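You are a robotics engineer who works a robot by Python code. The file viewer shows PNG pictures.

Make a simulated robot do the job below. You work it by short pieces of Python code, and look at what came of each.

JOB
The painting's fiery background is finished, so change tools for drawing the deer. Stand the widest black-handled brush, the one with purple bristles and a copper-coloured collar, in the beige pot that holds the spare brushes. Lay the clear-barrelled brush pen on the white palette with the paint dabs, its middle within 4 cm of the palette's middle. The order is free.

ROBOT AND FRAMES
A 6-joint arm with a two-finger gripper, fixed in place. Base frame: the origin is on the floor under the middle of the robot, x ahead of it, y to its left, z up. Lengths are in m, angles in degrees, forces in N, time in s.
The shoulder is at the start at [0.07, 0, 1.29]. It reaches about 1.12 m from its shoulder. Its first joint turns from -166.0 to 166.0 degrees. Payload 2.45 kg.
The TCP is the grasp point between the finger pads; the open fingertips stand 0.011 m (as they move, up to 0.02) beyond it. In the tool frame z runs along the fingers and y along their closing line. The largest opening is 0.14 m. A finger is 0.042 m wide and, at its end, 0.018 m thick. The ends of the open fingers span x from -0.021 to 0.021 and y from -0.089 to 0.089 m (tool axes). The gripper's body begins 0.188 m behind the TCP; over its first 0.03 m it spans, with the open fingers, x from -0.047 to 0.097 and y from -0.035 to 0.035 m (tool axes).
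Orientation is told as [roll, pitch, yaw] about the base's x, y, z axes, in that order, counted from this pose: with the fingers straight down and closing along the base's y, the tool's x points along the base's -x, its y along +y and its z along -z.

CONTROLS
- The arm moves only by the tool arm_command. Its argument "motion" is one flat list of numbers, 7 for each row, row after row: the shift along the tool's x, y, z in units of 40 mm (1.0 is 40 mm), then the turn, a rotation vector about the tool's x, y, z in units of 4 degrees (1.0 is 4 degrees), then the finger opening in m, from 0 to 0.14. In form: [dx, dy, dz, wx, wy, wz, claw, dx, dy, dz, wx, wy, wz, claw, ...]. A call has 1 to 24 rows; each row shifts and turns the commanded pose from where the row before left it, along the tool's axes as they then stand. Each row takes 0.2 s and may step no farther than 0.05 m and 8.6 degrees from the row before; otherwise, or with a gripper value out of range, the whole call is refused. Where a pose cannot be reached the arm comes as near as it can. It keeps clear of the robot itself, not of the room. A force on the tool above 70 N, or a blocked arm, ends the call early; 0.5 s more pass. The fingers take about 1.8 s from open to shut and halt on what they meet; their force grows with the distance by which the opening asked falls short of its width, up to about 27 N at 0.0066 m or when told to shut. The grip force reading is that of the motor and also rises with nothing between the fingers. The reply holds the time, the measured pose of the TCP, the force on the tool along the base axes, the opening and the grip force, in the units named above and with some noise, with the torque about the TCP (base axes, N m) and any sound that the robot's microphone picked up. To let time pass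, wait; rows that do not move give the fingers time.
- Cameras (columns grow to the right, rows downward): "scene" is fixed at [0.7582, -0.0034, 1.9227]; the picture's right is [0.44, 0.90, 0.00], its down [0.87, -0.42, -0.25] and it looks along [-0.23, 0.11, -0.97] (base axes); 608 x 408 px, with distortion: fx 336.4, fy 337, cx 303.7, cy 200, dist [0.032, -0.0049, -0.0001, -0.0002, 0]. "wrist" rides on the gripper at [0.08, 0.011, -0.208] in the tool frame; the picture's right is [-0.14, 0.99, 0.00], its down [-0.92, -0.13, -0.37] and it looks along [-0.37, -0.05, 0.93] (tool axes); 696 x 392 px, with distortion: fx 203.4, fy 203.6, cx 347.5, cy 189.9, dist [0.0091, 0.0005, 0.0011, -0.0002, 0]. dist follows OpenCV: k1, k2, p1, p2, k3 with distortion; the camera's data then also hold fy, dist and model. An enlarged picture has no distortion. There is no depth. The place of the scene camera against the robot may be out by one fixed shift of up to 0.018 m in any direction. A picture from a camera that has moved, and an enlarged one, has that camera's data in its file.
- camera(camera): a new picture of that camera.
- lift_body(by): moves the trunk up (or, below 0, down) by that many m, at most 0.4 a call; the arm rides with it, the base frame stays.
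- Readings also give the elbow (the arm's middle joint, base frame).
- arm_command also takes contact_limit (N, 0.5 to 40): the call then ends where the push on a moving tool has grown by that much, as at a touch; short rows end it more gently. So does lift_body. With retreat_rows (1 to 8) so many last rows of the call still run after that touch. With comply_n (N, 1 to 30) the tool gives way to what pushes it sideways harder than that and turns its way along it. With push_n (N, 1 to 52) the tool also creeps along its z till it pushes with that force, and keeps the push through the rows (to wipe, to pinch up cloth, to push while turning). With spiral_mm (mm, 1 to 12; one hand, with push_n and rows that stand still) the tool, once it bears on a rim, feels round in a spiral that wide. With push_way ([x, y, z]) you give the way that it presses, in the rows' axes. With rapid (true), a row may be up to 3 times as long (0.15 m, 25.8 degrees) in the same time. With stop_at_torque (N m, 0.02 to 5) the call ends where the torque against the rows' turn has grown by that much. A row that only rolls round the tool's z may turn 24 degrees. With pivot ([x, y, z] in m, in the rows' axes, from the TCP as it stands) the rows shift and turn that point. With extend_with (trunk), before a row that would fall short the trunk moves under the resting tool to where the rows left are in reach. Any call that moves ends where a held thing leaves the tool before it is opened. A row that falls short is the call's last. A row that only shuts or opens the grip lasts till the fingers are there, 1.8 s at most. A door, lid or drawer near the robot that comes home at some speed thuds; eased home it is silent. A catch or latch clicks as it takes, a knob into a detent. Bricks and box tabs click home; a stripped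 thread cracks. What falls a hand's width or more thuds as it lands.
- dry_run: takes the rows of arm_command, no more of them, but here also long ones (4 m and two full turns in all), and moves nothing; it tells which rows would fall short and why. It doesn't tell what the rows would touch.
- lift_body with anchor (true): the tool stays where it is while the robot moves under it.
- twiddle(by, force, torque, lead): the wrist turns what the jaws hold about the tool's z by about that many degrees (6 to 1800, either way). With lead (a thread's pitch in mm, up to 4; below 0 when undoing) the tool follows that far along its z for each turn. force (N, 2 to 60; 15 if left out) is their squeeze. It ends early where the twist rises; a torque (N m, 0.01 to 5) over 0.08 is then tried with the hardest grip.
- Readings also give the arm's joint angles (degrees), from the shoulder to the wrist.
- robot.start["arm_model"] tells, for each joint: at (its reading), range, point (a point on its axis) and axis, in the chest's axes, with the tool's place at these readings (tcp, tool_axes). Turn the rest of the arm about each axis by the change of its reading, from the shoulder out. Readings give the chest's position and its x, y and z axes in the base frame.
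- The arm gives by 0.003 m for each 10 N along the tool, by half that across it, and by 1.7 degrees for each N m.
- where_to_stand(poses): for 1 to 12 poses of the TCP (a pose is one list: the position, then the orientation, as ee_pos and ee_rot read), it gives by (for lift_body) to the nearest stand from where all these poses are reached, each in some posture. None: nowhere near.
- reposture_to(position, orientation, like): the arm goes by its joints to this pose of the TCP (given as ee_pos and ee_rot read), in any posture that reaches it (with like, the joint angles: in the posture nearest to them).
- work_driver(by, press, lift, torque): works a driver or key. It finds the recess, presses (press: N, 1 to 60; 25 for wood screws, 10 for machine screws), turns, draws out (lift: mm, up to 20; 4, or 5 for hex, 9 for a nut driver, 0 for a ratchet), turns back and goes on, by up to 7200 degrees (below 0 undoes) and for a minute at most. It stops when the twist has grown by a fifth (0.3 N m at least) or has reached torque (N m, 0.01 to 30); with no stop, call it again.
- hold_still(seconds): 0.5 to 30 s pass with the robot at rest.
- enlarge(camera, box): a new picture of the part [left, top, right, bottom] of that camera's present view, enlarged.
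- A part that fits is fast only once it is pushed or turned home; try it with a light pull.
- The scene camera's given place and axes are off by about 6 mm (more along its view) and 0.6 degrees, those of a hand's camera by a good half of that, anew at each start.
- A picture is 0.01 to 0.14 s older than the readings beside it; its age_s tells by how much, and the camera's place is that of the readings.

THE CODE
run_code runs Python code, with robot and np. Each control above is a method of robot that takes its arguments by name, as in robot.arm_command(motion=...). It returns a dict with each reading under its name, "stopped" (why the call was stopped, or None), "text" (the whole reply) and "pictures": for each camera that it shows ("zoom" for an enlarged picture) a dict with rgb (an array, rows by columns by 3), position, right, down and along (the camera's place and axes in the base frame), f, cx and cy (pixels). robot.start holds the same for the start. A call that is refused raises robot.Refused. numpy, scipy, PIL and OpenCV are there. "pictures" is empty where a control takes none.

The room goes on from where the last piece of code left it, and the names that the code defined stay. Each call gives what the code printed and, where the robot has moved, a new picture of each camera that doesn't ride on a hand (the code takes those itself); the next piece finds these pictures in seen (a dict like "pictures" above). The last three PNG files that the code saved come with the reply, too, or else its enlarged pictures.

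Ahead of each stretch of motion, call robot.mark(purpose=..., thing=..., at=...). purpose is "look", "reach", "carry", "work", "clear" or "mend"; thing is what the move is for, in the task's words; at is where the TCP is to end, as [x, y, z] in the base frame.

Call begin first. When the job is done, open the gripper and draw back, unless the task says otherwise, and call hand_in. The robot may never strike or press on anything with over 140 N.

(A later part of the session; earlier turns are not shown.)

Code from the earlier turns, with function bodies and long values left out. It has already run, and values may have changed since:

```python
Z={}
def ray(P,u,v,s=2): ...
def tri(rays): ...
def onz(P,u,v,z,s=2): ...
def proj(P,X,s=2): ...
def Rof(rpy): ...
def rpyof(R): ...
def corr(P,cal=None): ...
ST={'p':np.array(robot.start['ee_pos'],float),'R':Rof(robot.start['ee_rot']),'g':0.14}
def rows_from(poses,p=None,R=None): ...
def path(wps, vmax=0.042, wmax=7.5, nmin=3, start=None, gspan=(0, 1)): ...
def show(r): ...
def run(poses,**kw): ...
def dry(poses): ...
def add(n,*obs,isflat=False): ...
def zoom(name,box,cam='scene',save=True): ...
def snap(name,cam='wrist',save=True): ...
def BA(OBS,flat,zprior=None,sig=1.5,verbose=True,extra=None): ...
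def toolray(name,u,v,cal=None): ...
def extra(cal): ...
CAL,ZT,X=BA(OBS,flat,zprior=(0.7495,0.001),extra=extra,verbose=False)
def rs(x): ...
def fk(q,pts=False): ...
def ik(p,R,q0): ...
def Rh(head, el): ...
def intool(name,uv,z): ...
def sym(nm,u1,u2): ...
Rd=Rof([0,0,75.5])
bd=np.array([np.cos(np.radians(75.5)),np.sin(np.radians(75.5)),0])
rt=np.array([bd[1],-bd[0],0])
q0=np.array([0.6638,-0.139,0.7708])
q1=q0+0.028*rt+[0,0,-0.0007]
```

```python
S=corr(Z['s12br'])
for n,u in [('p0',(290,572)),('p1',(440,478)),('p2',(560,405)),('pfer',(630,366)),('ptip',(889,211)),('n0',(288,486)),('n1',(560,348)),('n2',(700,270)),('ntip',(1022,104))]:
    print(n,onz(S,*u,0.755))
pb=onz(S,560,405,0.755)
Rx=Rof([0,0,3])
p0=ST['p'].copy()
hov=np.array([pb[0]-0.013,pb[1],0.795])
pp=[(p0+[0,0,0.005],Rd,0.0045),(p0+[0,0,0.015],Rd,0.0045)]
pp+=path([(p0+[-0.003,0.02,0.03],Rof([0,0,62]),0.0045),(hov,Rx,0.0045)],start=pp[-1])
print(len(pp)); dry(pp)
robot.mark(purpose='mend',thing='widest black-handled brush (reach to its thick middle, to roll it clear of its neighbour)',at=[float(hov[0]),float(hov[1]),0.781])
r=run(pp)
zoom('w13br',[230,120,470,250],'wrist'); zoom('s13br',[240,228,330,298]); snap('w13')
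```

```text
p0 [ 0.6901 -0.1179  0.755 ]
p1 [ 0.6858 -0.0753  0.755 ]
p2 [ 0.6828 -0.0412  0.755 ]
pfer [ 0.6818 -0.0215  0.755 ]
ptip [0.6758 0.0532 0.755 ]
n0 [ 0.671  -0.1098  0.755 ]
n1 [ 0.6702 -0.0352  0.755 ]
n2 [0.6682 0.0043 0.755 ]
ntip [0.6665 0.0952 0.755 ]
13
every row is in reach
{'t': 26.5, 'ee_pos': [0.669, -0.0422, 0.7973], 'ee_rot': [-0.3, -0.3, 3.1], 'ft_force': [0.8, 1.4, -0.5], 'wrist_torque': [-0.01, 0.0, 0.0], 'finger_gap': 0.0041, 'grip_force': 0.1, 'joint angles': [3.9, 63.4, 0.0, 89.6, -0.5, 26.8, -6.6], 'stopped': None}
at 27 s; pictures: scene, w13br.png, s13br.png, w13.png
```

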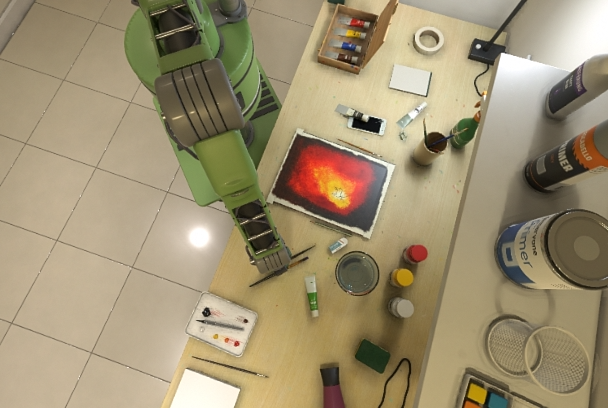

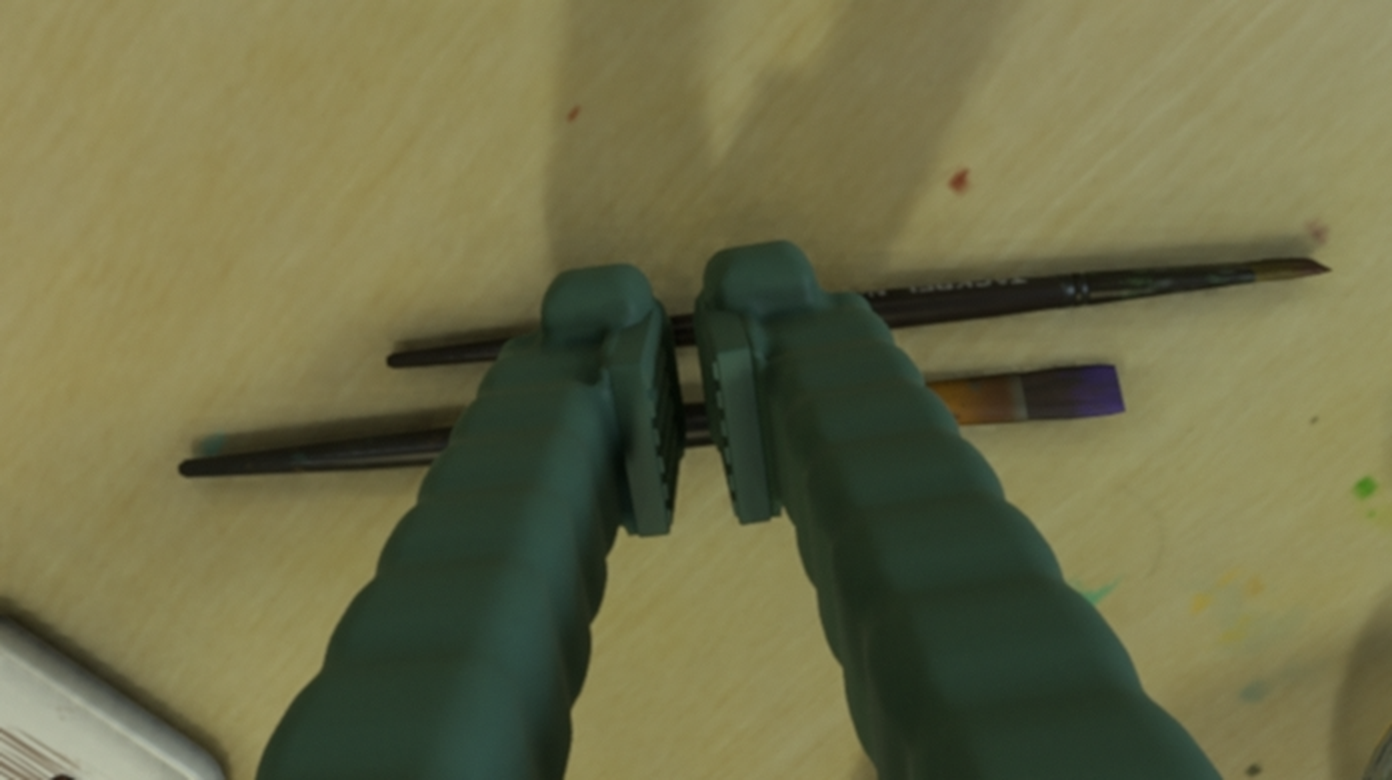

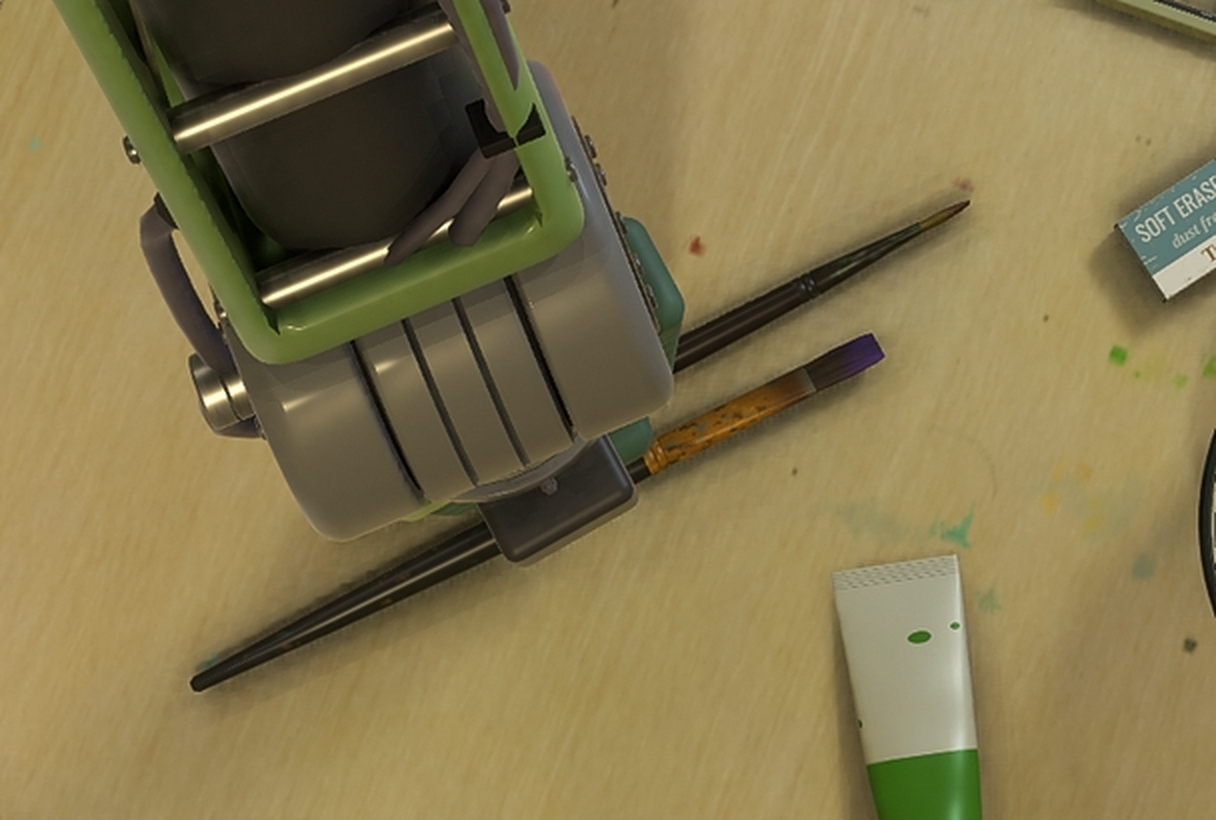

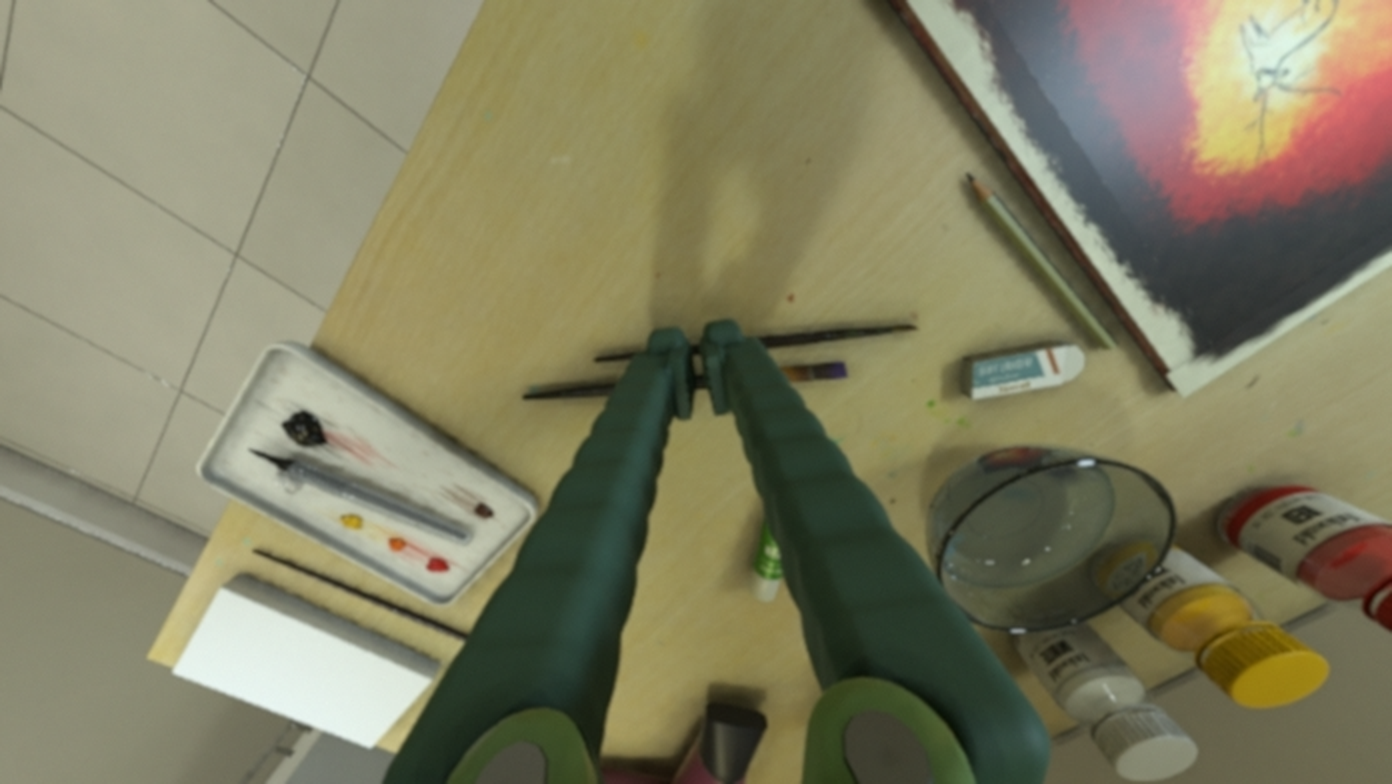

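```python
S=corr(Z['s13br']); Wc=corr(Z['w13br'])
for n,u,v in [('pend',(192,685),(179,469)),('tA',(874,333),(1115,365)),('tB',(885,356),(1125,410)),('bri',(810,379),(1025,397)),('ntip',(970,204),(1331,270)),('nring',(806,288),(1076,290))]:
    print(n,tri([ray(S,*u),ray(Wc,*v)]))
for n,v,z in [('nend',(387,360),0.7525),('nmid',(684,330),0.754),('pmid',(695,424),0.7553),('red2',(573,114),0.75),('red3',(959,181),0.75)]:
    print(n,onz(Wc,*v,z))
print(X['red2'],X['red3'])
zoom('s13pal',[175,285,275,365]); zoom('w13b',[230,120,470,250],'wrist')
```

```text
pend (array([ 0.6912, -0.1623,  0.755 ]), [np.float64(0.000868700898212841), np.float64(0.0008687008982127489)])
tA (array([0.6876, 0.0547, 0.7475]), [np.float64(0.00017419844961850045), np.float64(0.00017419844961851435)])
tB (array([0.6953, 0.0543, 0.7561]), [np.float64(0.0003252987792245382), np.float64(0.000325298779224553)])
bri (array([0.6915, 0.0323, 0.753 ]), [np.float64(0.0004997797009180602), np.float64(0.0004997797009179939)])
ntip (array([0.6667, 0.096 , 0.7569]), [np.float64(0.0009248709104539562), np.float64(0.0009248709104540182)])
nring (array([0.6674, 0.0429, 0.7526]), [np.float64(0.0007792552618420602), np.float64(0.0007792552618420023)])
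nend [ 0.6694 -0.1107  0.7525]
nmid [ 0.6679 -0.0433  0.754 ]
pmid [ 0.6901 -0.0427  0.7553]
red2 [ 0.6196 -0.0623  0.75  ]
red3 [0.6411 0.0185 0.75  ]
[ 0.6212 -0.0619  0.7496] [0.6427 0.0191 0.7497]
at 27 s; pictures: s13pal.png, w13b.png
```

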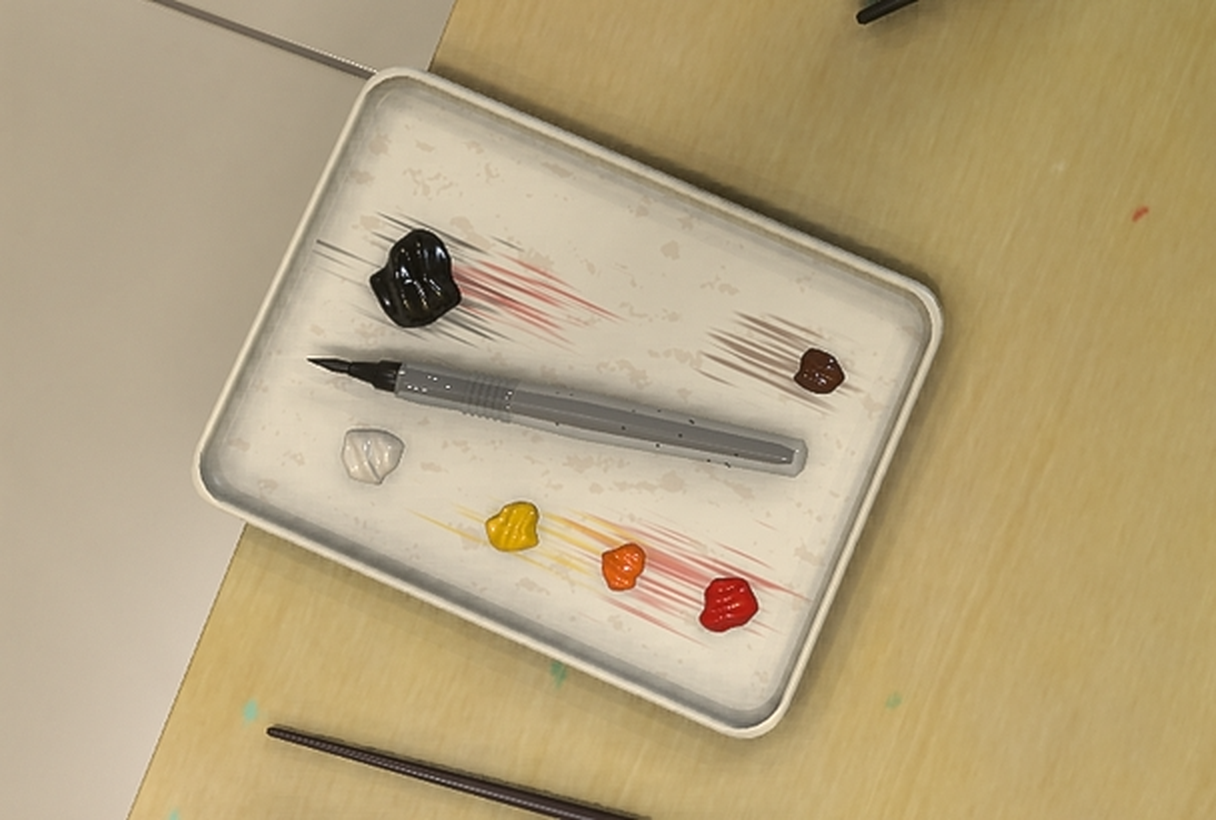

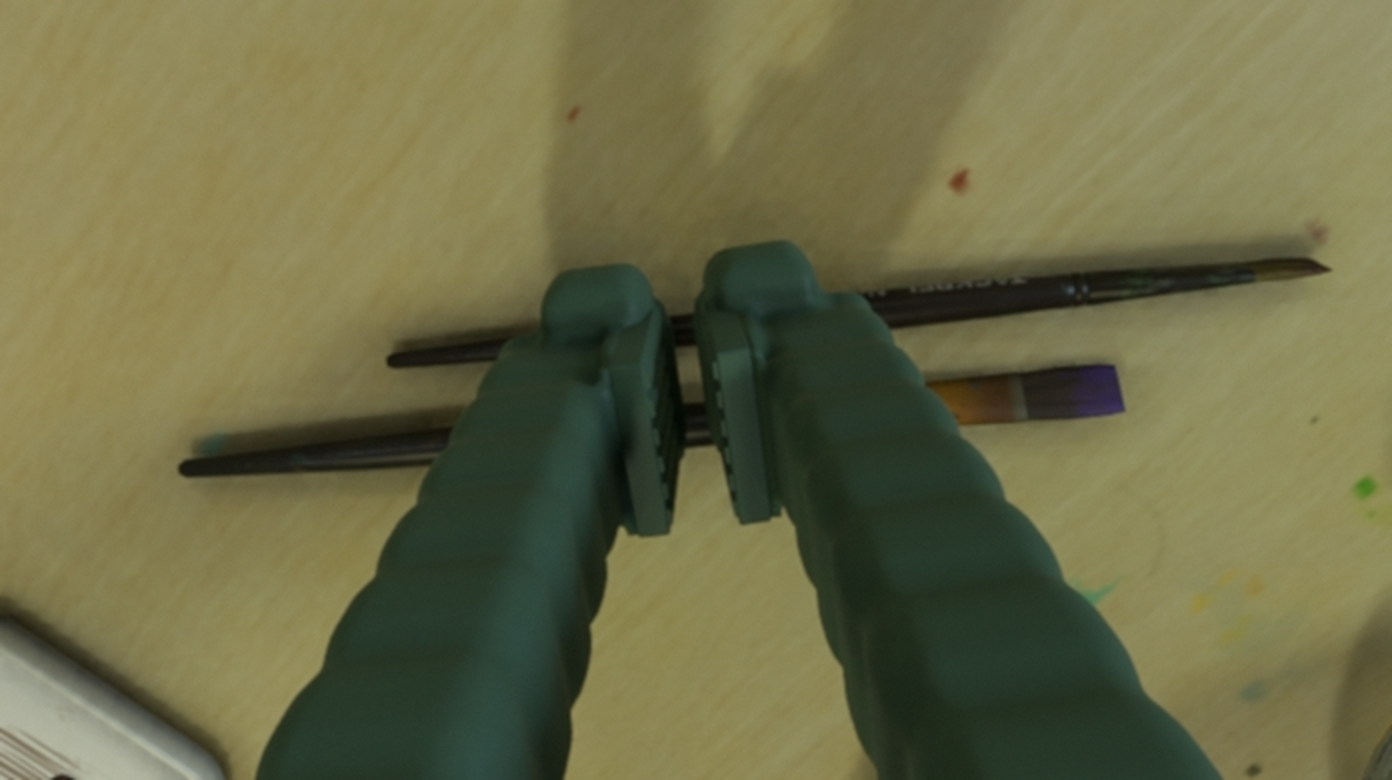

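```python
Rx=Rof([0,0,0])
c0=np.array([0.6785,-0.042,0.781])
r=run([(np.array([0.673,-0.042,0.792]),Rof([0,0,1.5]),0.0045),(np.array([0.6785,-0.042,0.787]),Rx,0.0045)]+[(np.array([c0[0],c0[1],z]),Rx,0.0045) for z in (0.784,0.782,0.7805,0.779,0.778,0.777)],contact_limit=2)
zoom('w14br',[230,120,470,250],'wrist')
```

```text
{'t': 28.5, 'ee_pos': [0.6779, -0.0434, 0.7813], 'ee_rot': [-0.2, 0.0, 0.0], 'ft_force': [0.3, 0.5, 1.2], 'wrist_torque': [-0.02, 0.02, 0.02], 'finger_gap': 0.0041, 'grip_force': 0.0, 'joint angles': [3.9, 66.0, 0.0, 86.5, -0.5, 27.5, -3.4], 'stopped': "stopped in row 7: the force on the tool changed by as much as was asked; the commanded pose now lies on the row's line, as far along as the tool got"}
["stopped in row 7: the force on the tool changed by as much as was asked; the commanded pose now lies on the row's line, as far along as the tool got"]
at 29 s; pictures: scene, w14br.png
```

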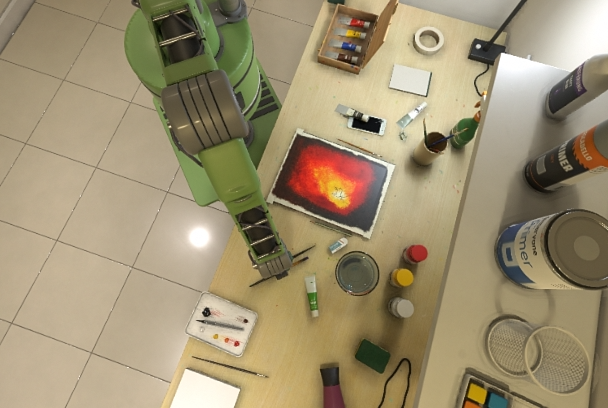

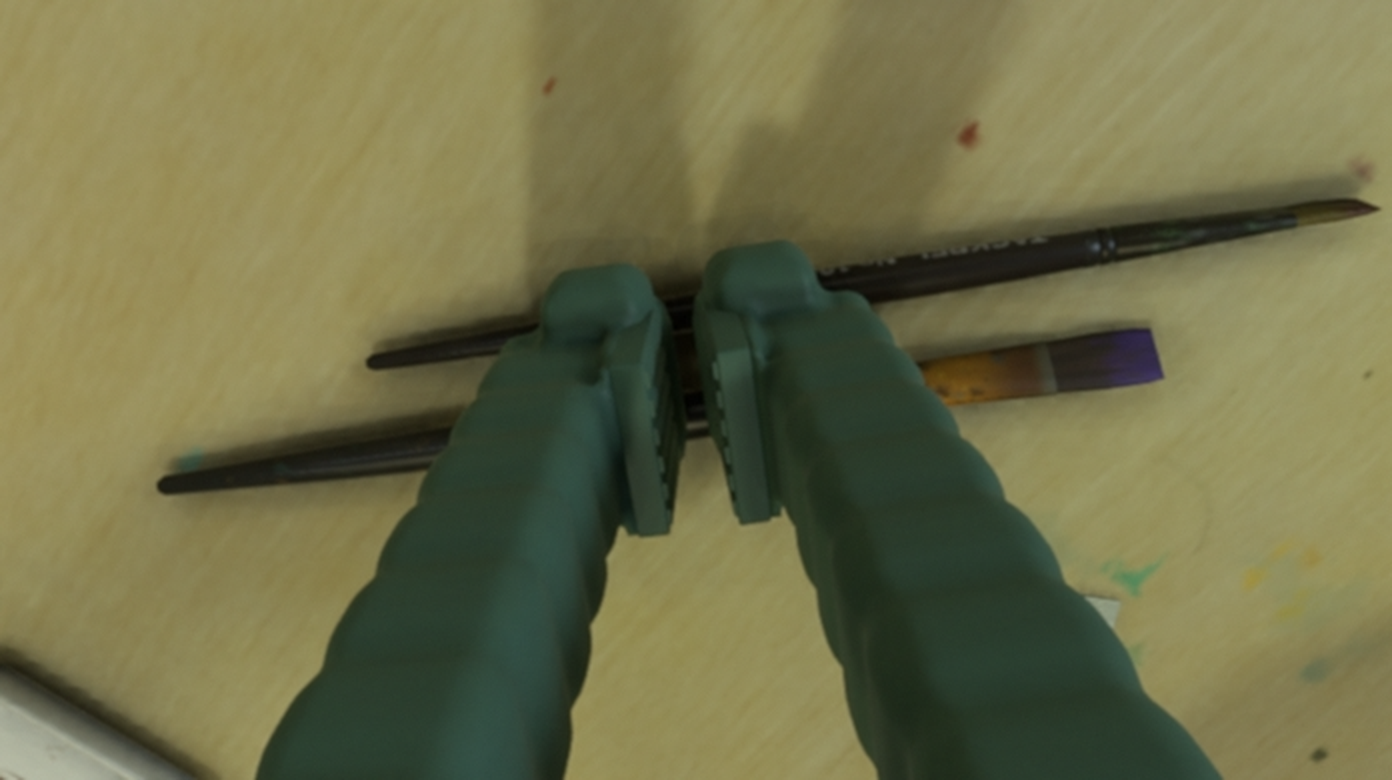

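```python
ST['p']=np.array([0.6785,-0.042,0.7812]); ST['R']=Rx
p0=ST['p'].copy()
robot.mark(purpose='work',thing='widest black-handled brush (roll it clear of its neighbour)',at=[0.7305,-0.042,0.781])
fr=[0.04,0.13,0.25,0.38,0.51,0.64,0.77,0.88,0.96,1.0]
r=run([(p0+[0.052*f,0,0],Rx,0.0045) for f in fr],push_n=2.5)
zoom('w15br',[230,100,470,250],'wrist'); zoom('s15br',[240,228,330,298])
```

```text
{'t': 31.0, 'ee_pos': [0.7302, -0.0426, 0.7795], 'ee_rot': [-0.2, 0.0, 0.0], 'ft_force': [1.2, -0.7, 0.4], 'wrist_torque': [0.01, -0.01, 0.03], 'finger_gap': 0.0041, 'grip_force': 0.1, 'joint angles': [3.6, 70.8, 0.0, 73.6, -0.4, 35.5, -3.2], 'stopped': None}
at 31 s; pictures: scene, w15br.png, s15br.png
```

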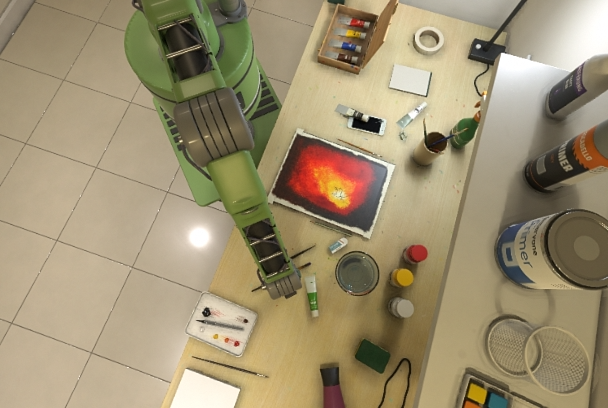

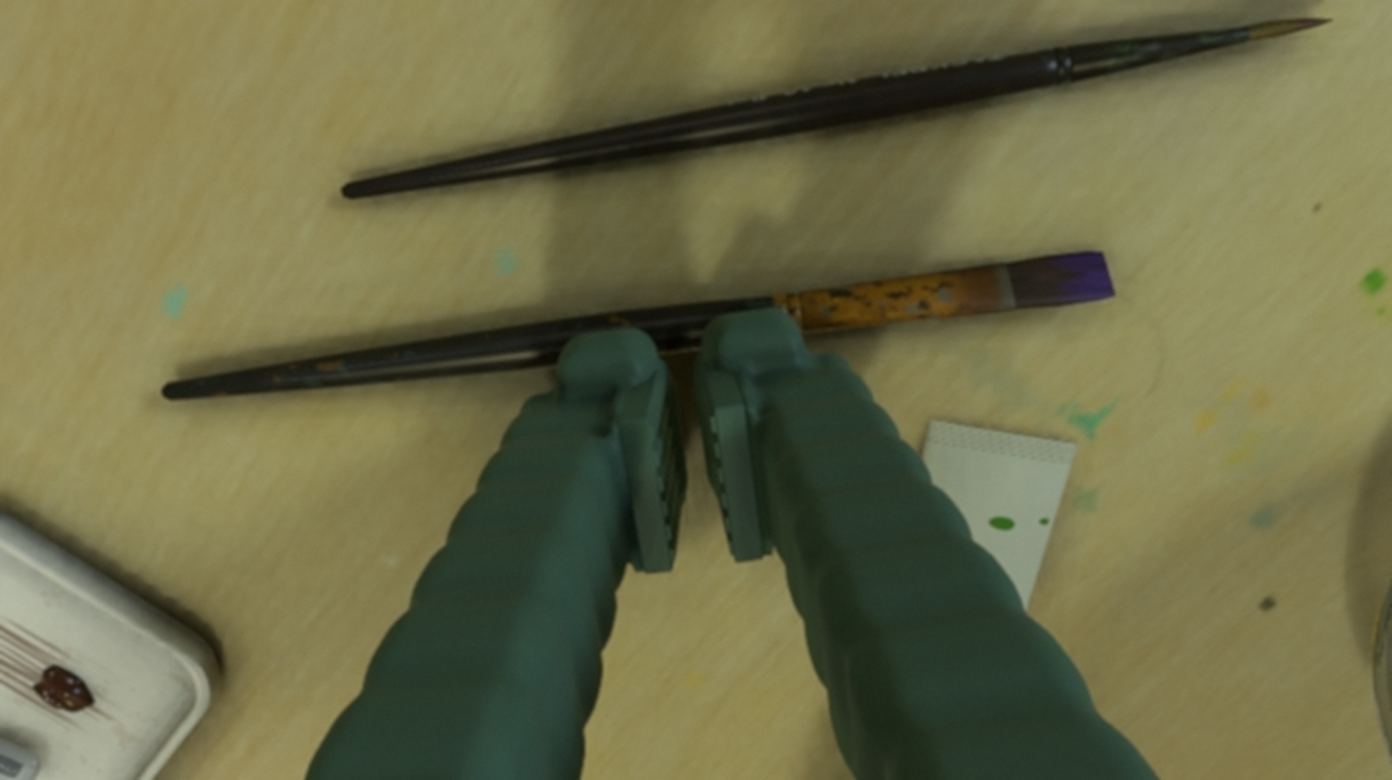

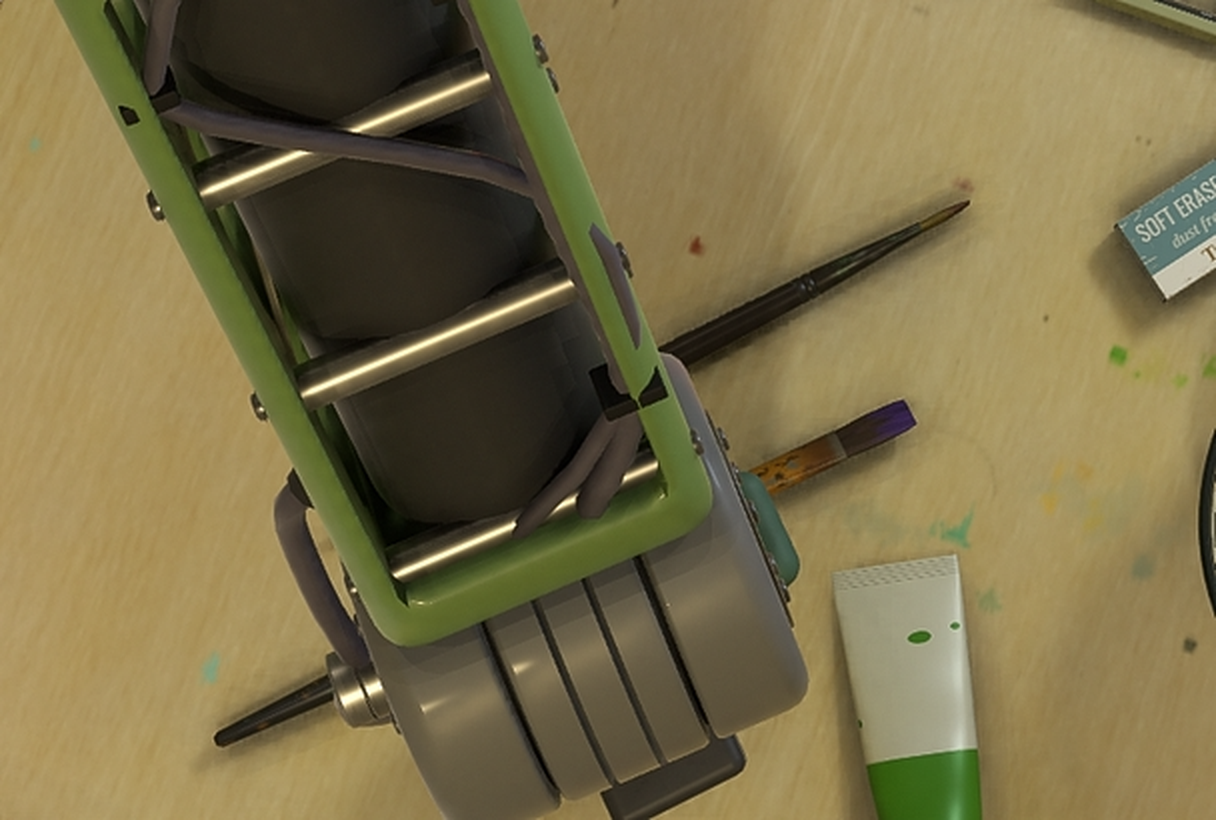

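```python
Wc=corr(Z['w15br'])
a,b_=onz(Wc,955,64,0.7545),onz(Wc,961,108,0.7545); print('nb belly',a,b_,np.linalg.norm(a-b_))
for u in [(800,112),(880,98),(1040,71)]: print(onz(Wc,*u,0.7545))
for n,u,z in [('pend',(162,392),0.755),('pfer',(776,315),0.755),('ptip',(1109,273),0.753)]: print(n,onz(Wc,*u,z))
nbx=(a[0]+b_[0])/2+0.001
ST['p']=np.array([0.7305,-0.042,0.7795])
n0=np.array([nbx-0.007,0.012,0.779])
robot.mark(purpose='mend',thing='neighbouring black brush (roll it back onto its flat side)',at=[float(n0[0]+0.014),0.012,0.779])
pp=path([([0.7305,-0.042,0.791],Rx,0.0045),([0.697,-0.015,0.797],Rx,0.0045),([n0[0],n0[1],0.789],Rx,0.0045)],vmax=0.025)
r=run(pp)
r=run([(np.array([n0[0],n0[1],z]),Rx,0.0045) for z in (0.785,0.782,0.78,0.7785,0.777,0.776,0.775)],contact_limit=2)
zoom('w16br',[200,120,440,250],'wrist')
```

```text
nb belly [0.6633 0.0229 0.7545] [0.6721 0.0238 0.7545] 0.00882674766385203
[ 0.668  -0.0095  0.7545]
[0.6677 0.0072 0.7545]
[0.6672 0.0402 0.7545]
pend [ 0.7076 -0.1612  0.755 ]
pfer [ 0.7102 -0.0194  0.755 ]
ptip [0.712  0.0551 0.753 ]
{'t': 32.7, 'ee_pos': [0.6629, 0.0097, 0.7886], 'ee_rot': [-0.3, -0.1, -0.1], 'ft_force': [-0.7, 0.2, 0.6], 'wrist_torque': [-0.03, -0.02, 0.01], 'finger_gap': 0.0041, 'grip_force': 0.0, 'joint angles': [-1.2, 63.6, 0.0, 91.1, -0.7, 25.2, 1.9], 'stopped': None}
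{'t': 34.5, 'ee_pos': [0.6627, 0.0105, 0.7787], 'ee_rot': [-0.2, 0.0, 0.0], 'ft_force': [0.1, 0.2, 0.7], 'wrist_torque': [0.01, 0.02, 0.0], 'finger_gap': 0.0041, 'grip_force': 0.1, 'joint angles': [-1.2, 64.9, 0.0, 90.1, -0.6, 24.9, 1.8], 'stopped': "stopped in row 7: the force on the tool changed by as much as was asked; the commanded pose now lies on the row's line, as far along as the tool got"}
["stopped in row 7: the force on the tool changed by as much as was asked; the commanded pose now lies on the row's line, as far along as the tool got"]
at 34 s; pictures: scene, w16br.png
```

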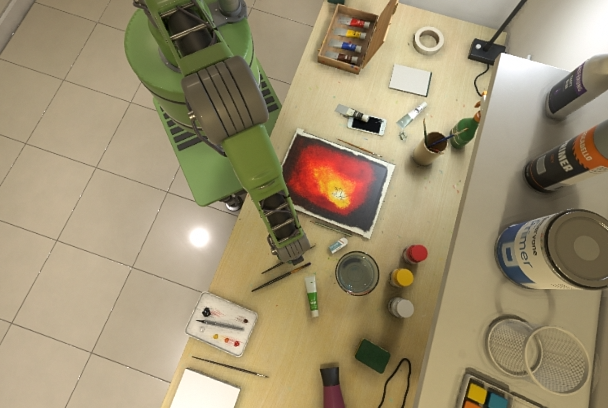

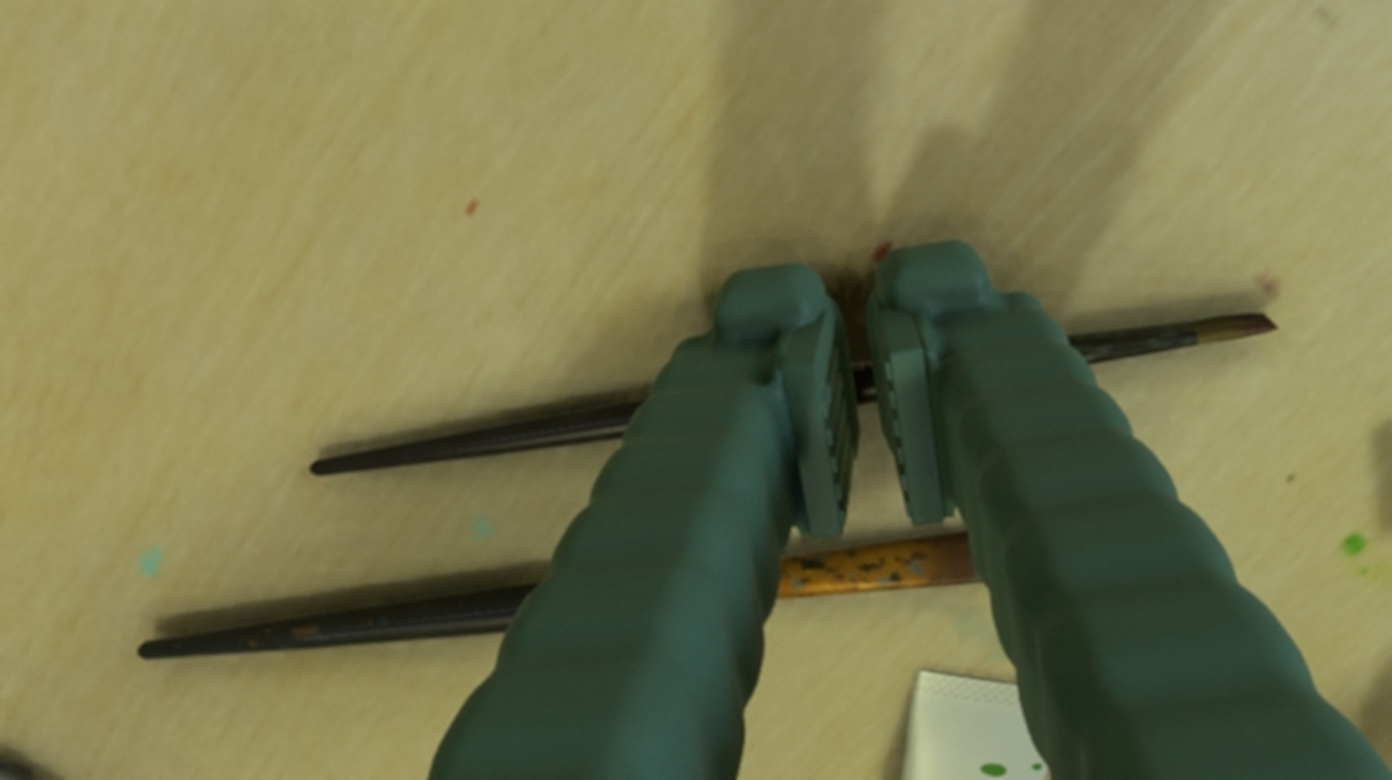

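```python
ST['p']=np.array([n0[0],n0[1],0.7786]); ST['R']=Rx
p0=ST['p'].copy()
r=run([(p0+[0.0148*f,0,0],Rx,0.0045) for f in (0.1,0.3,0.55,0.8,0.95,1.0)],push_n=2)
zoom('w17br',[200,120,440,250],'wrist'); zoom('s17br',[240,228,330,298])
```

```text
{'t': 36.0, 'ee_pos': [0.6768, 0.0109, 0.7788], 'ee_rot': [-0.3, 0.0, 0.0], 'ft_force': [0.1, 0.1, -0.1], 'wrist_torque': [0.02, 0.02, -0.03], 'finger_gap': 0.0041, 'grip_force': 0.3, 'joint angles': [-1.2, 66.0, 0.0, 87.0, -0.6, 27.1, 1.7], 'stopped': None}
at 36 s; pictures: scene, w17br.png, s17br.png
```

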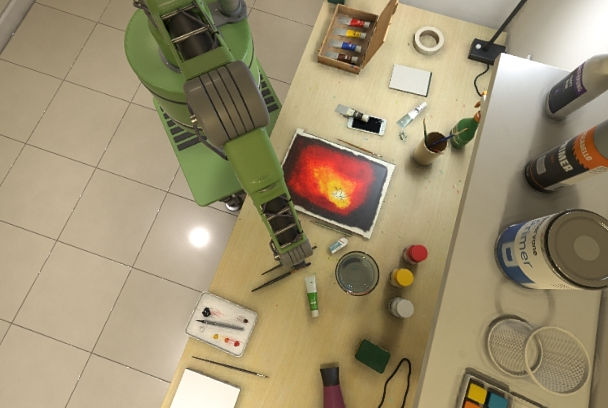

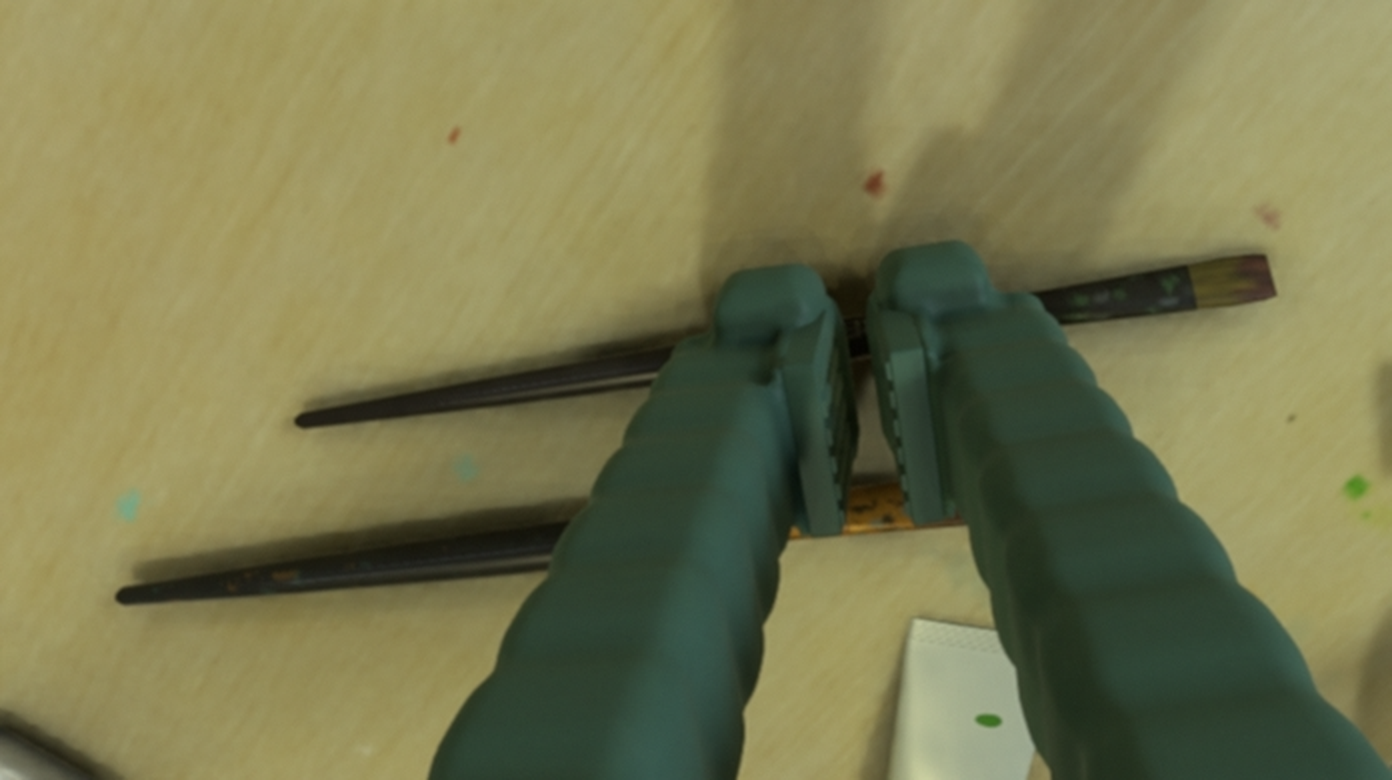

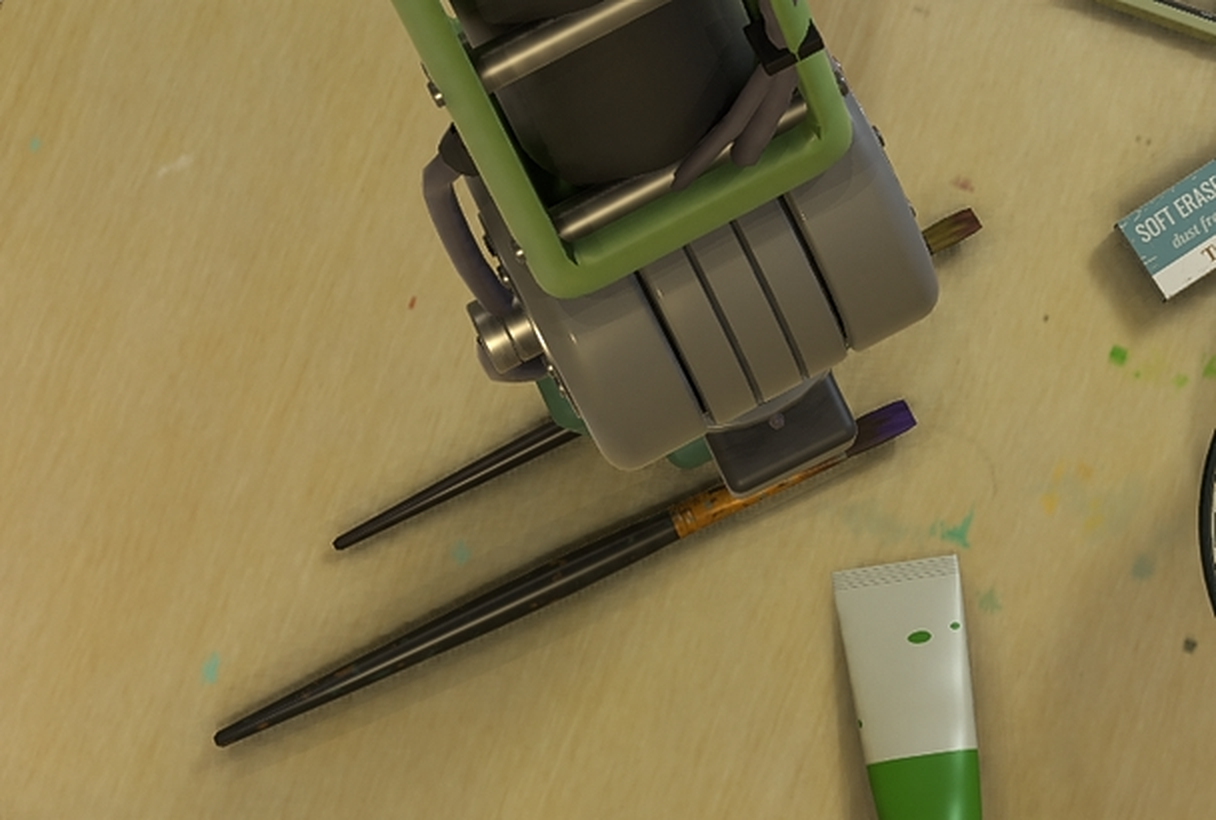

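```python
zoom('s17tip',[300,236,330,256]); zoom('w17tip',[400,150,450,180],'wrist')
S=corr(Z['s17br']); Wc=corr(Z['w17br'])
A,_=tri([ray(S,971,208),ray(Wc,1266,254)]); B,_=tri([ray(S,982,229),ray(Wc,1277,295)]); print(A,B,np.degrees(np.arctan2(B[2]-A[2],B[0]-A[0])),np.linalg.norm(B-A))
print(onz(Wc,296,422,0.7525),onz(Wc,660,366,0.754))
```

```text
[0.6676 0.0963 0.7505] [0.6748 0.0962 0.7564] 39.41426209936385 0.009292135055495126
[ 0.6736 -0.1096  0.7525] [ 0.6719 -0.0296  0.754 ]
at 36 s; pictures: s17tip.png, w17tip.png
```

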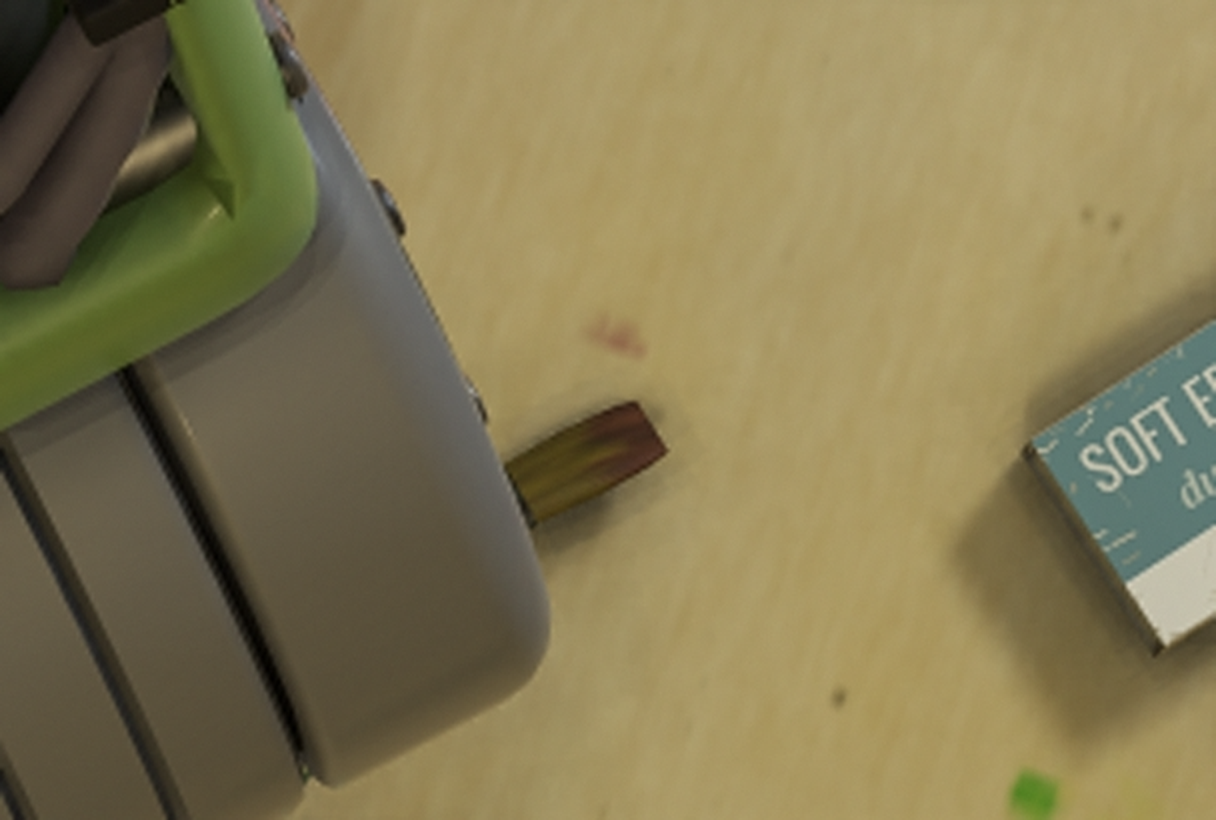

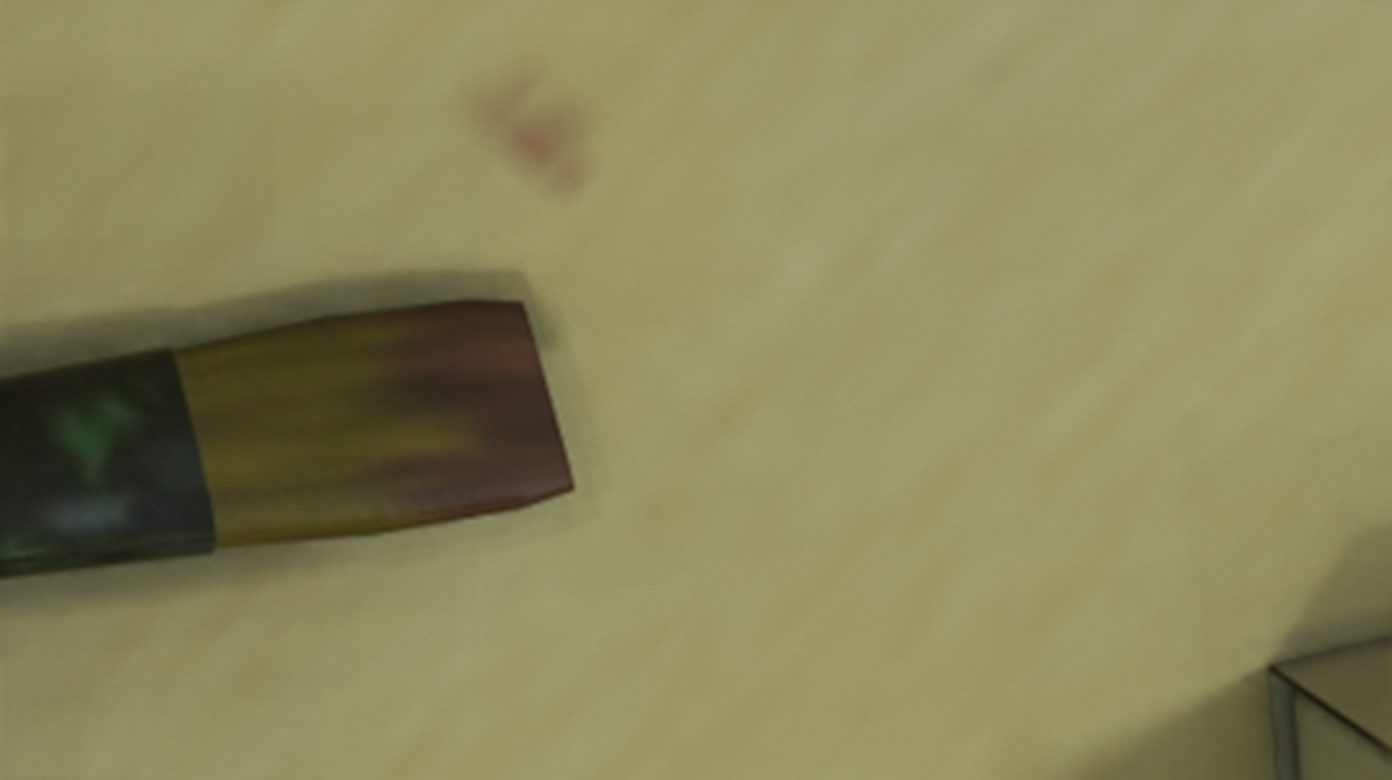

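```python
p0=ST['p'].copy()
r=run([(p0+[0,0,-0.0006],Rx,0.0045),(p0+[0,0,-0.0006],Rx,0.0045)]+[(p0+[0.0065*f,0,-0.0006],Rx,0.0045) for f in (0.2,0.5,0.8,1.0)],push_n=3)
zoom('w18br',[200,120,440,250],'wrist'); zoom('s18br',[240,228,330,298])
```

```text
{'t': 37.6, 'ee_pos': [0.6825, 0.0105, 0.7788], 'ee_rot': [-0.3, 0.1, -0.1], 'ft_force': [0.0, -0.9, 3.3], 'wrist_torque': [-0.06, 0.06, -0.02], 'finger_gap': 0.0041, 'grip_force': 0.1, 'joint angles': [-1.2, 66.6, 0.0, 85.4, -0.6, 28.2, 1.8], 'stopped': None}
at 38 s; pictures: scene, w18br.png, s18br.png
```

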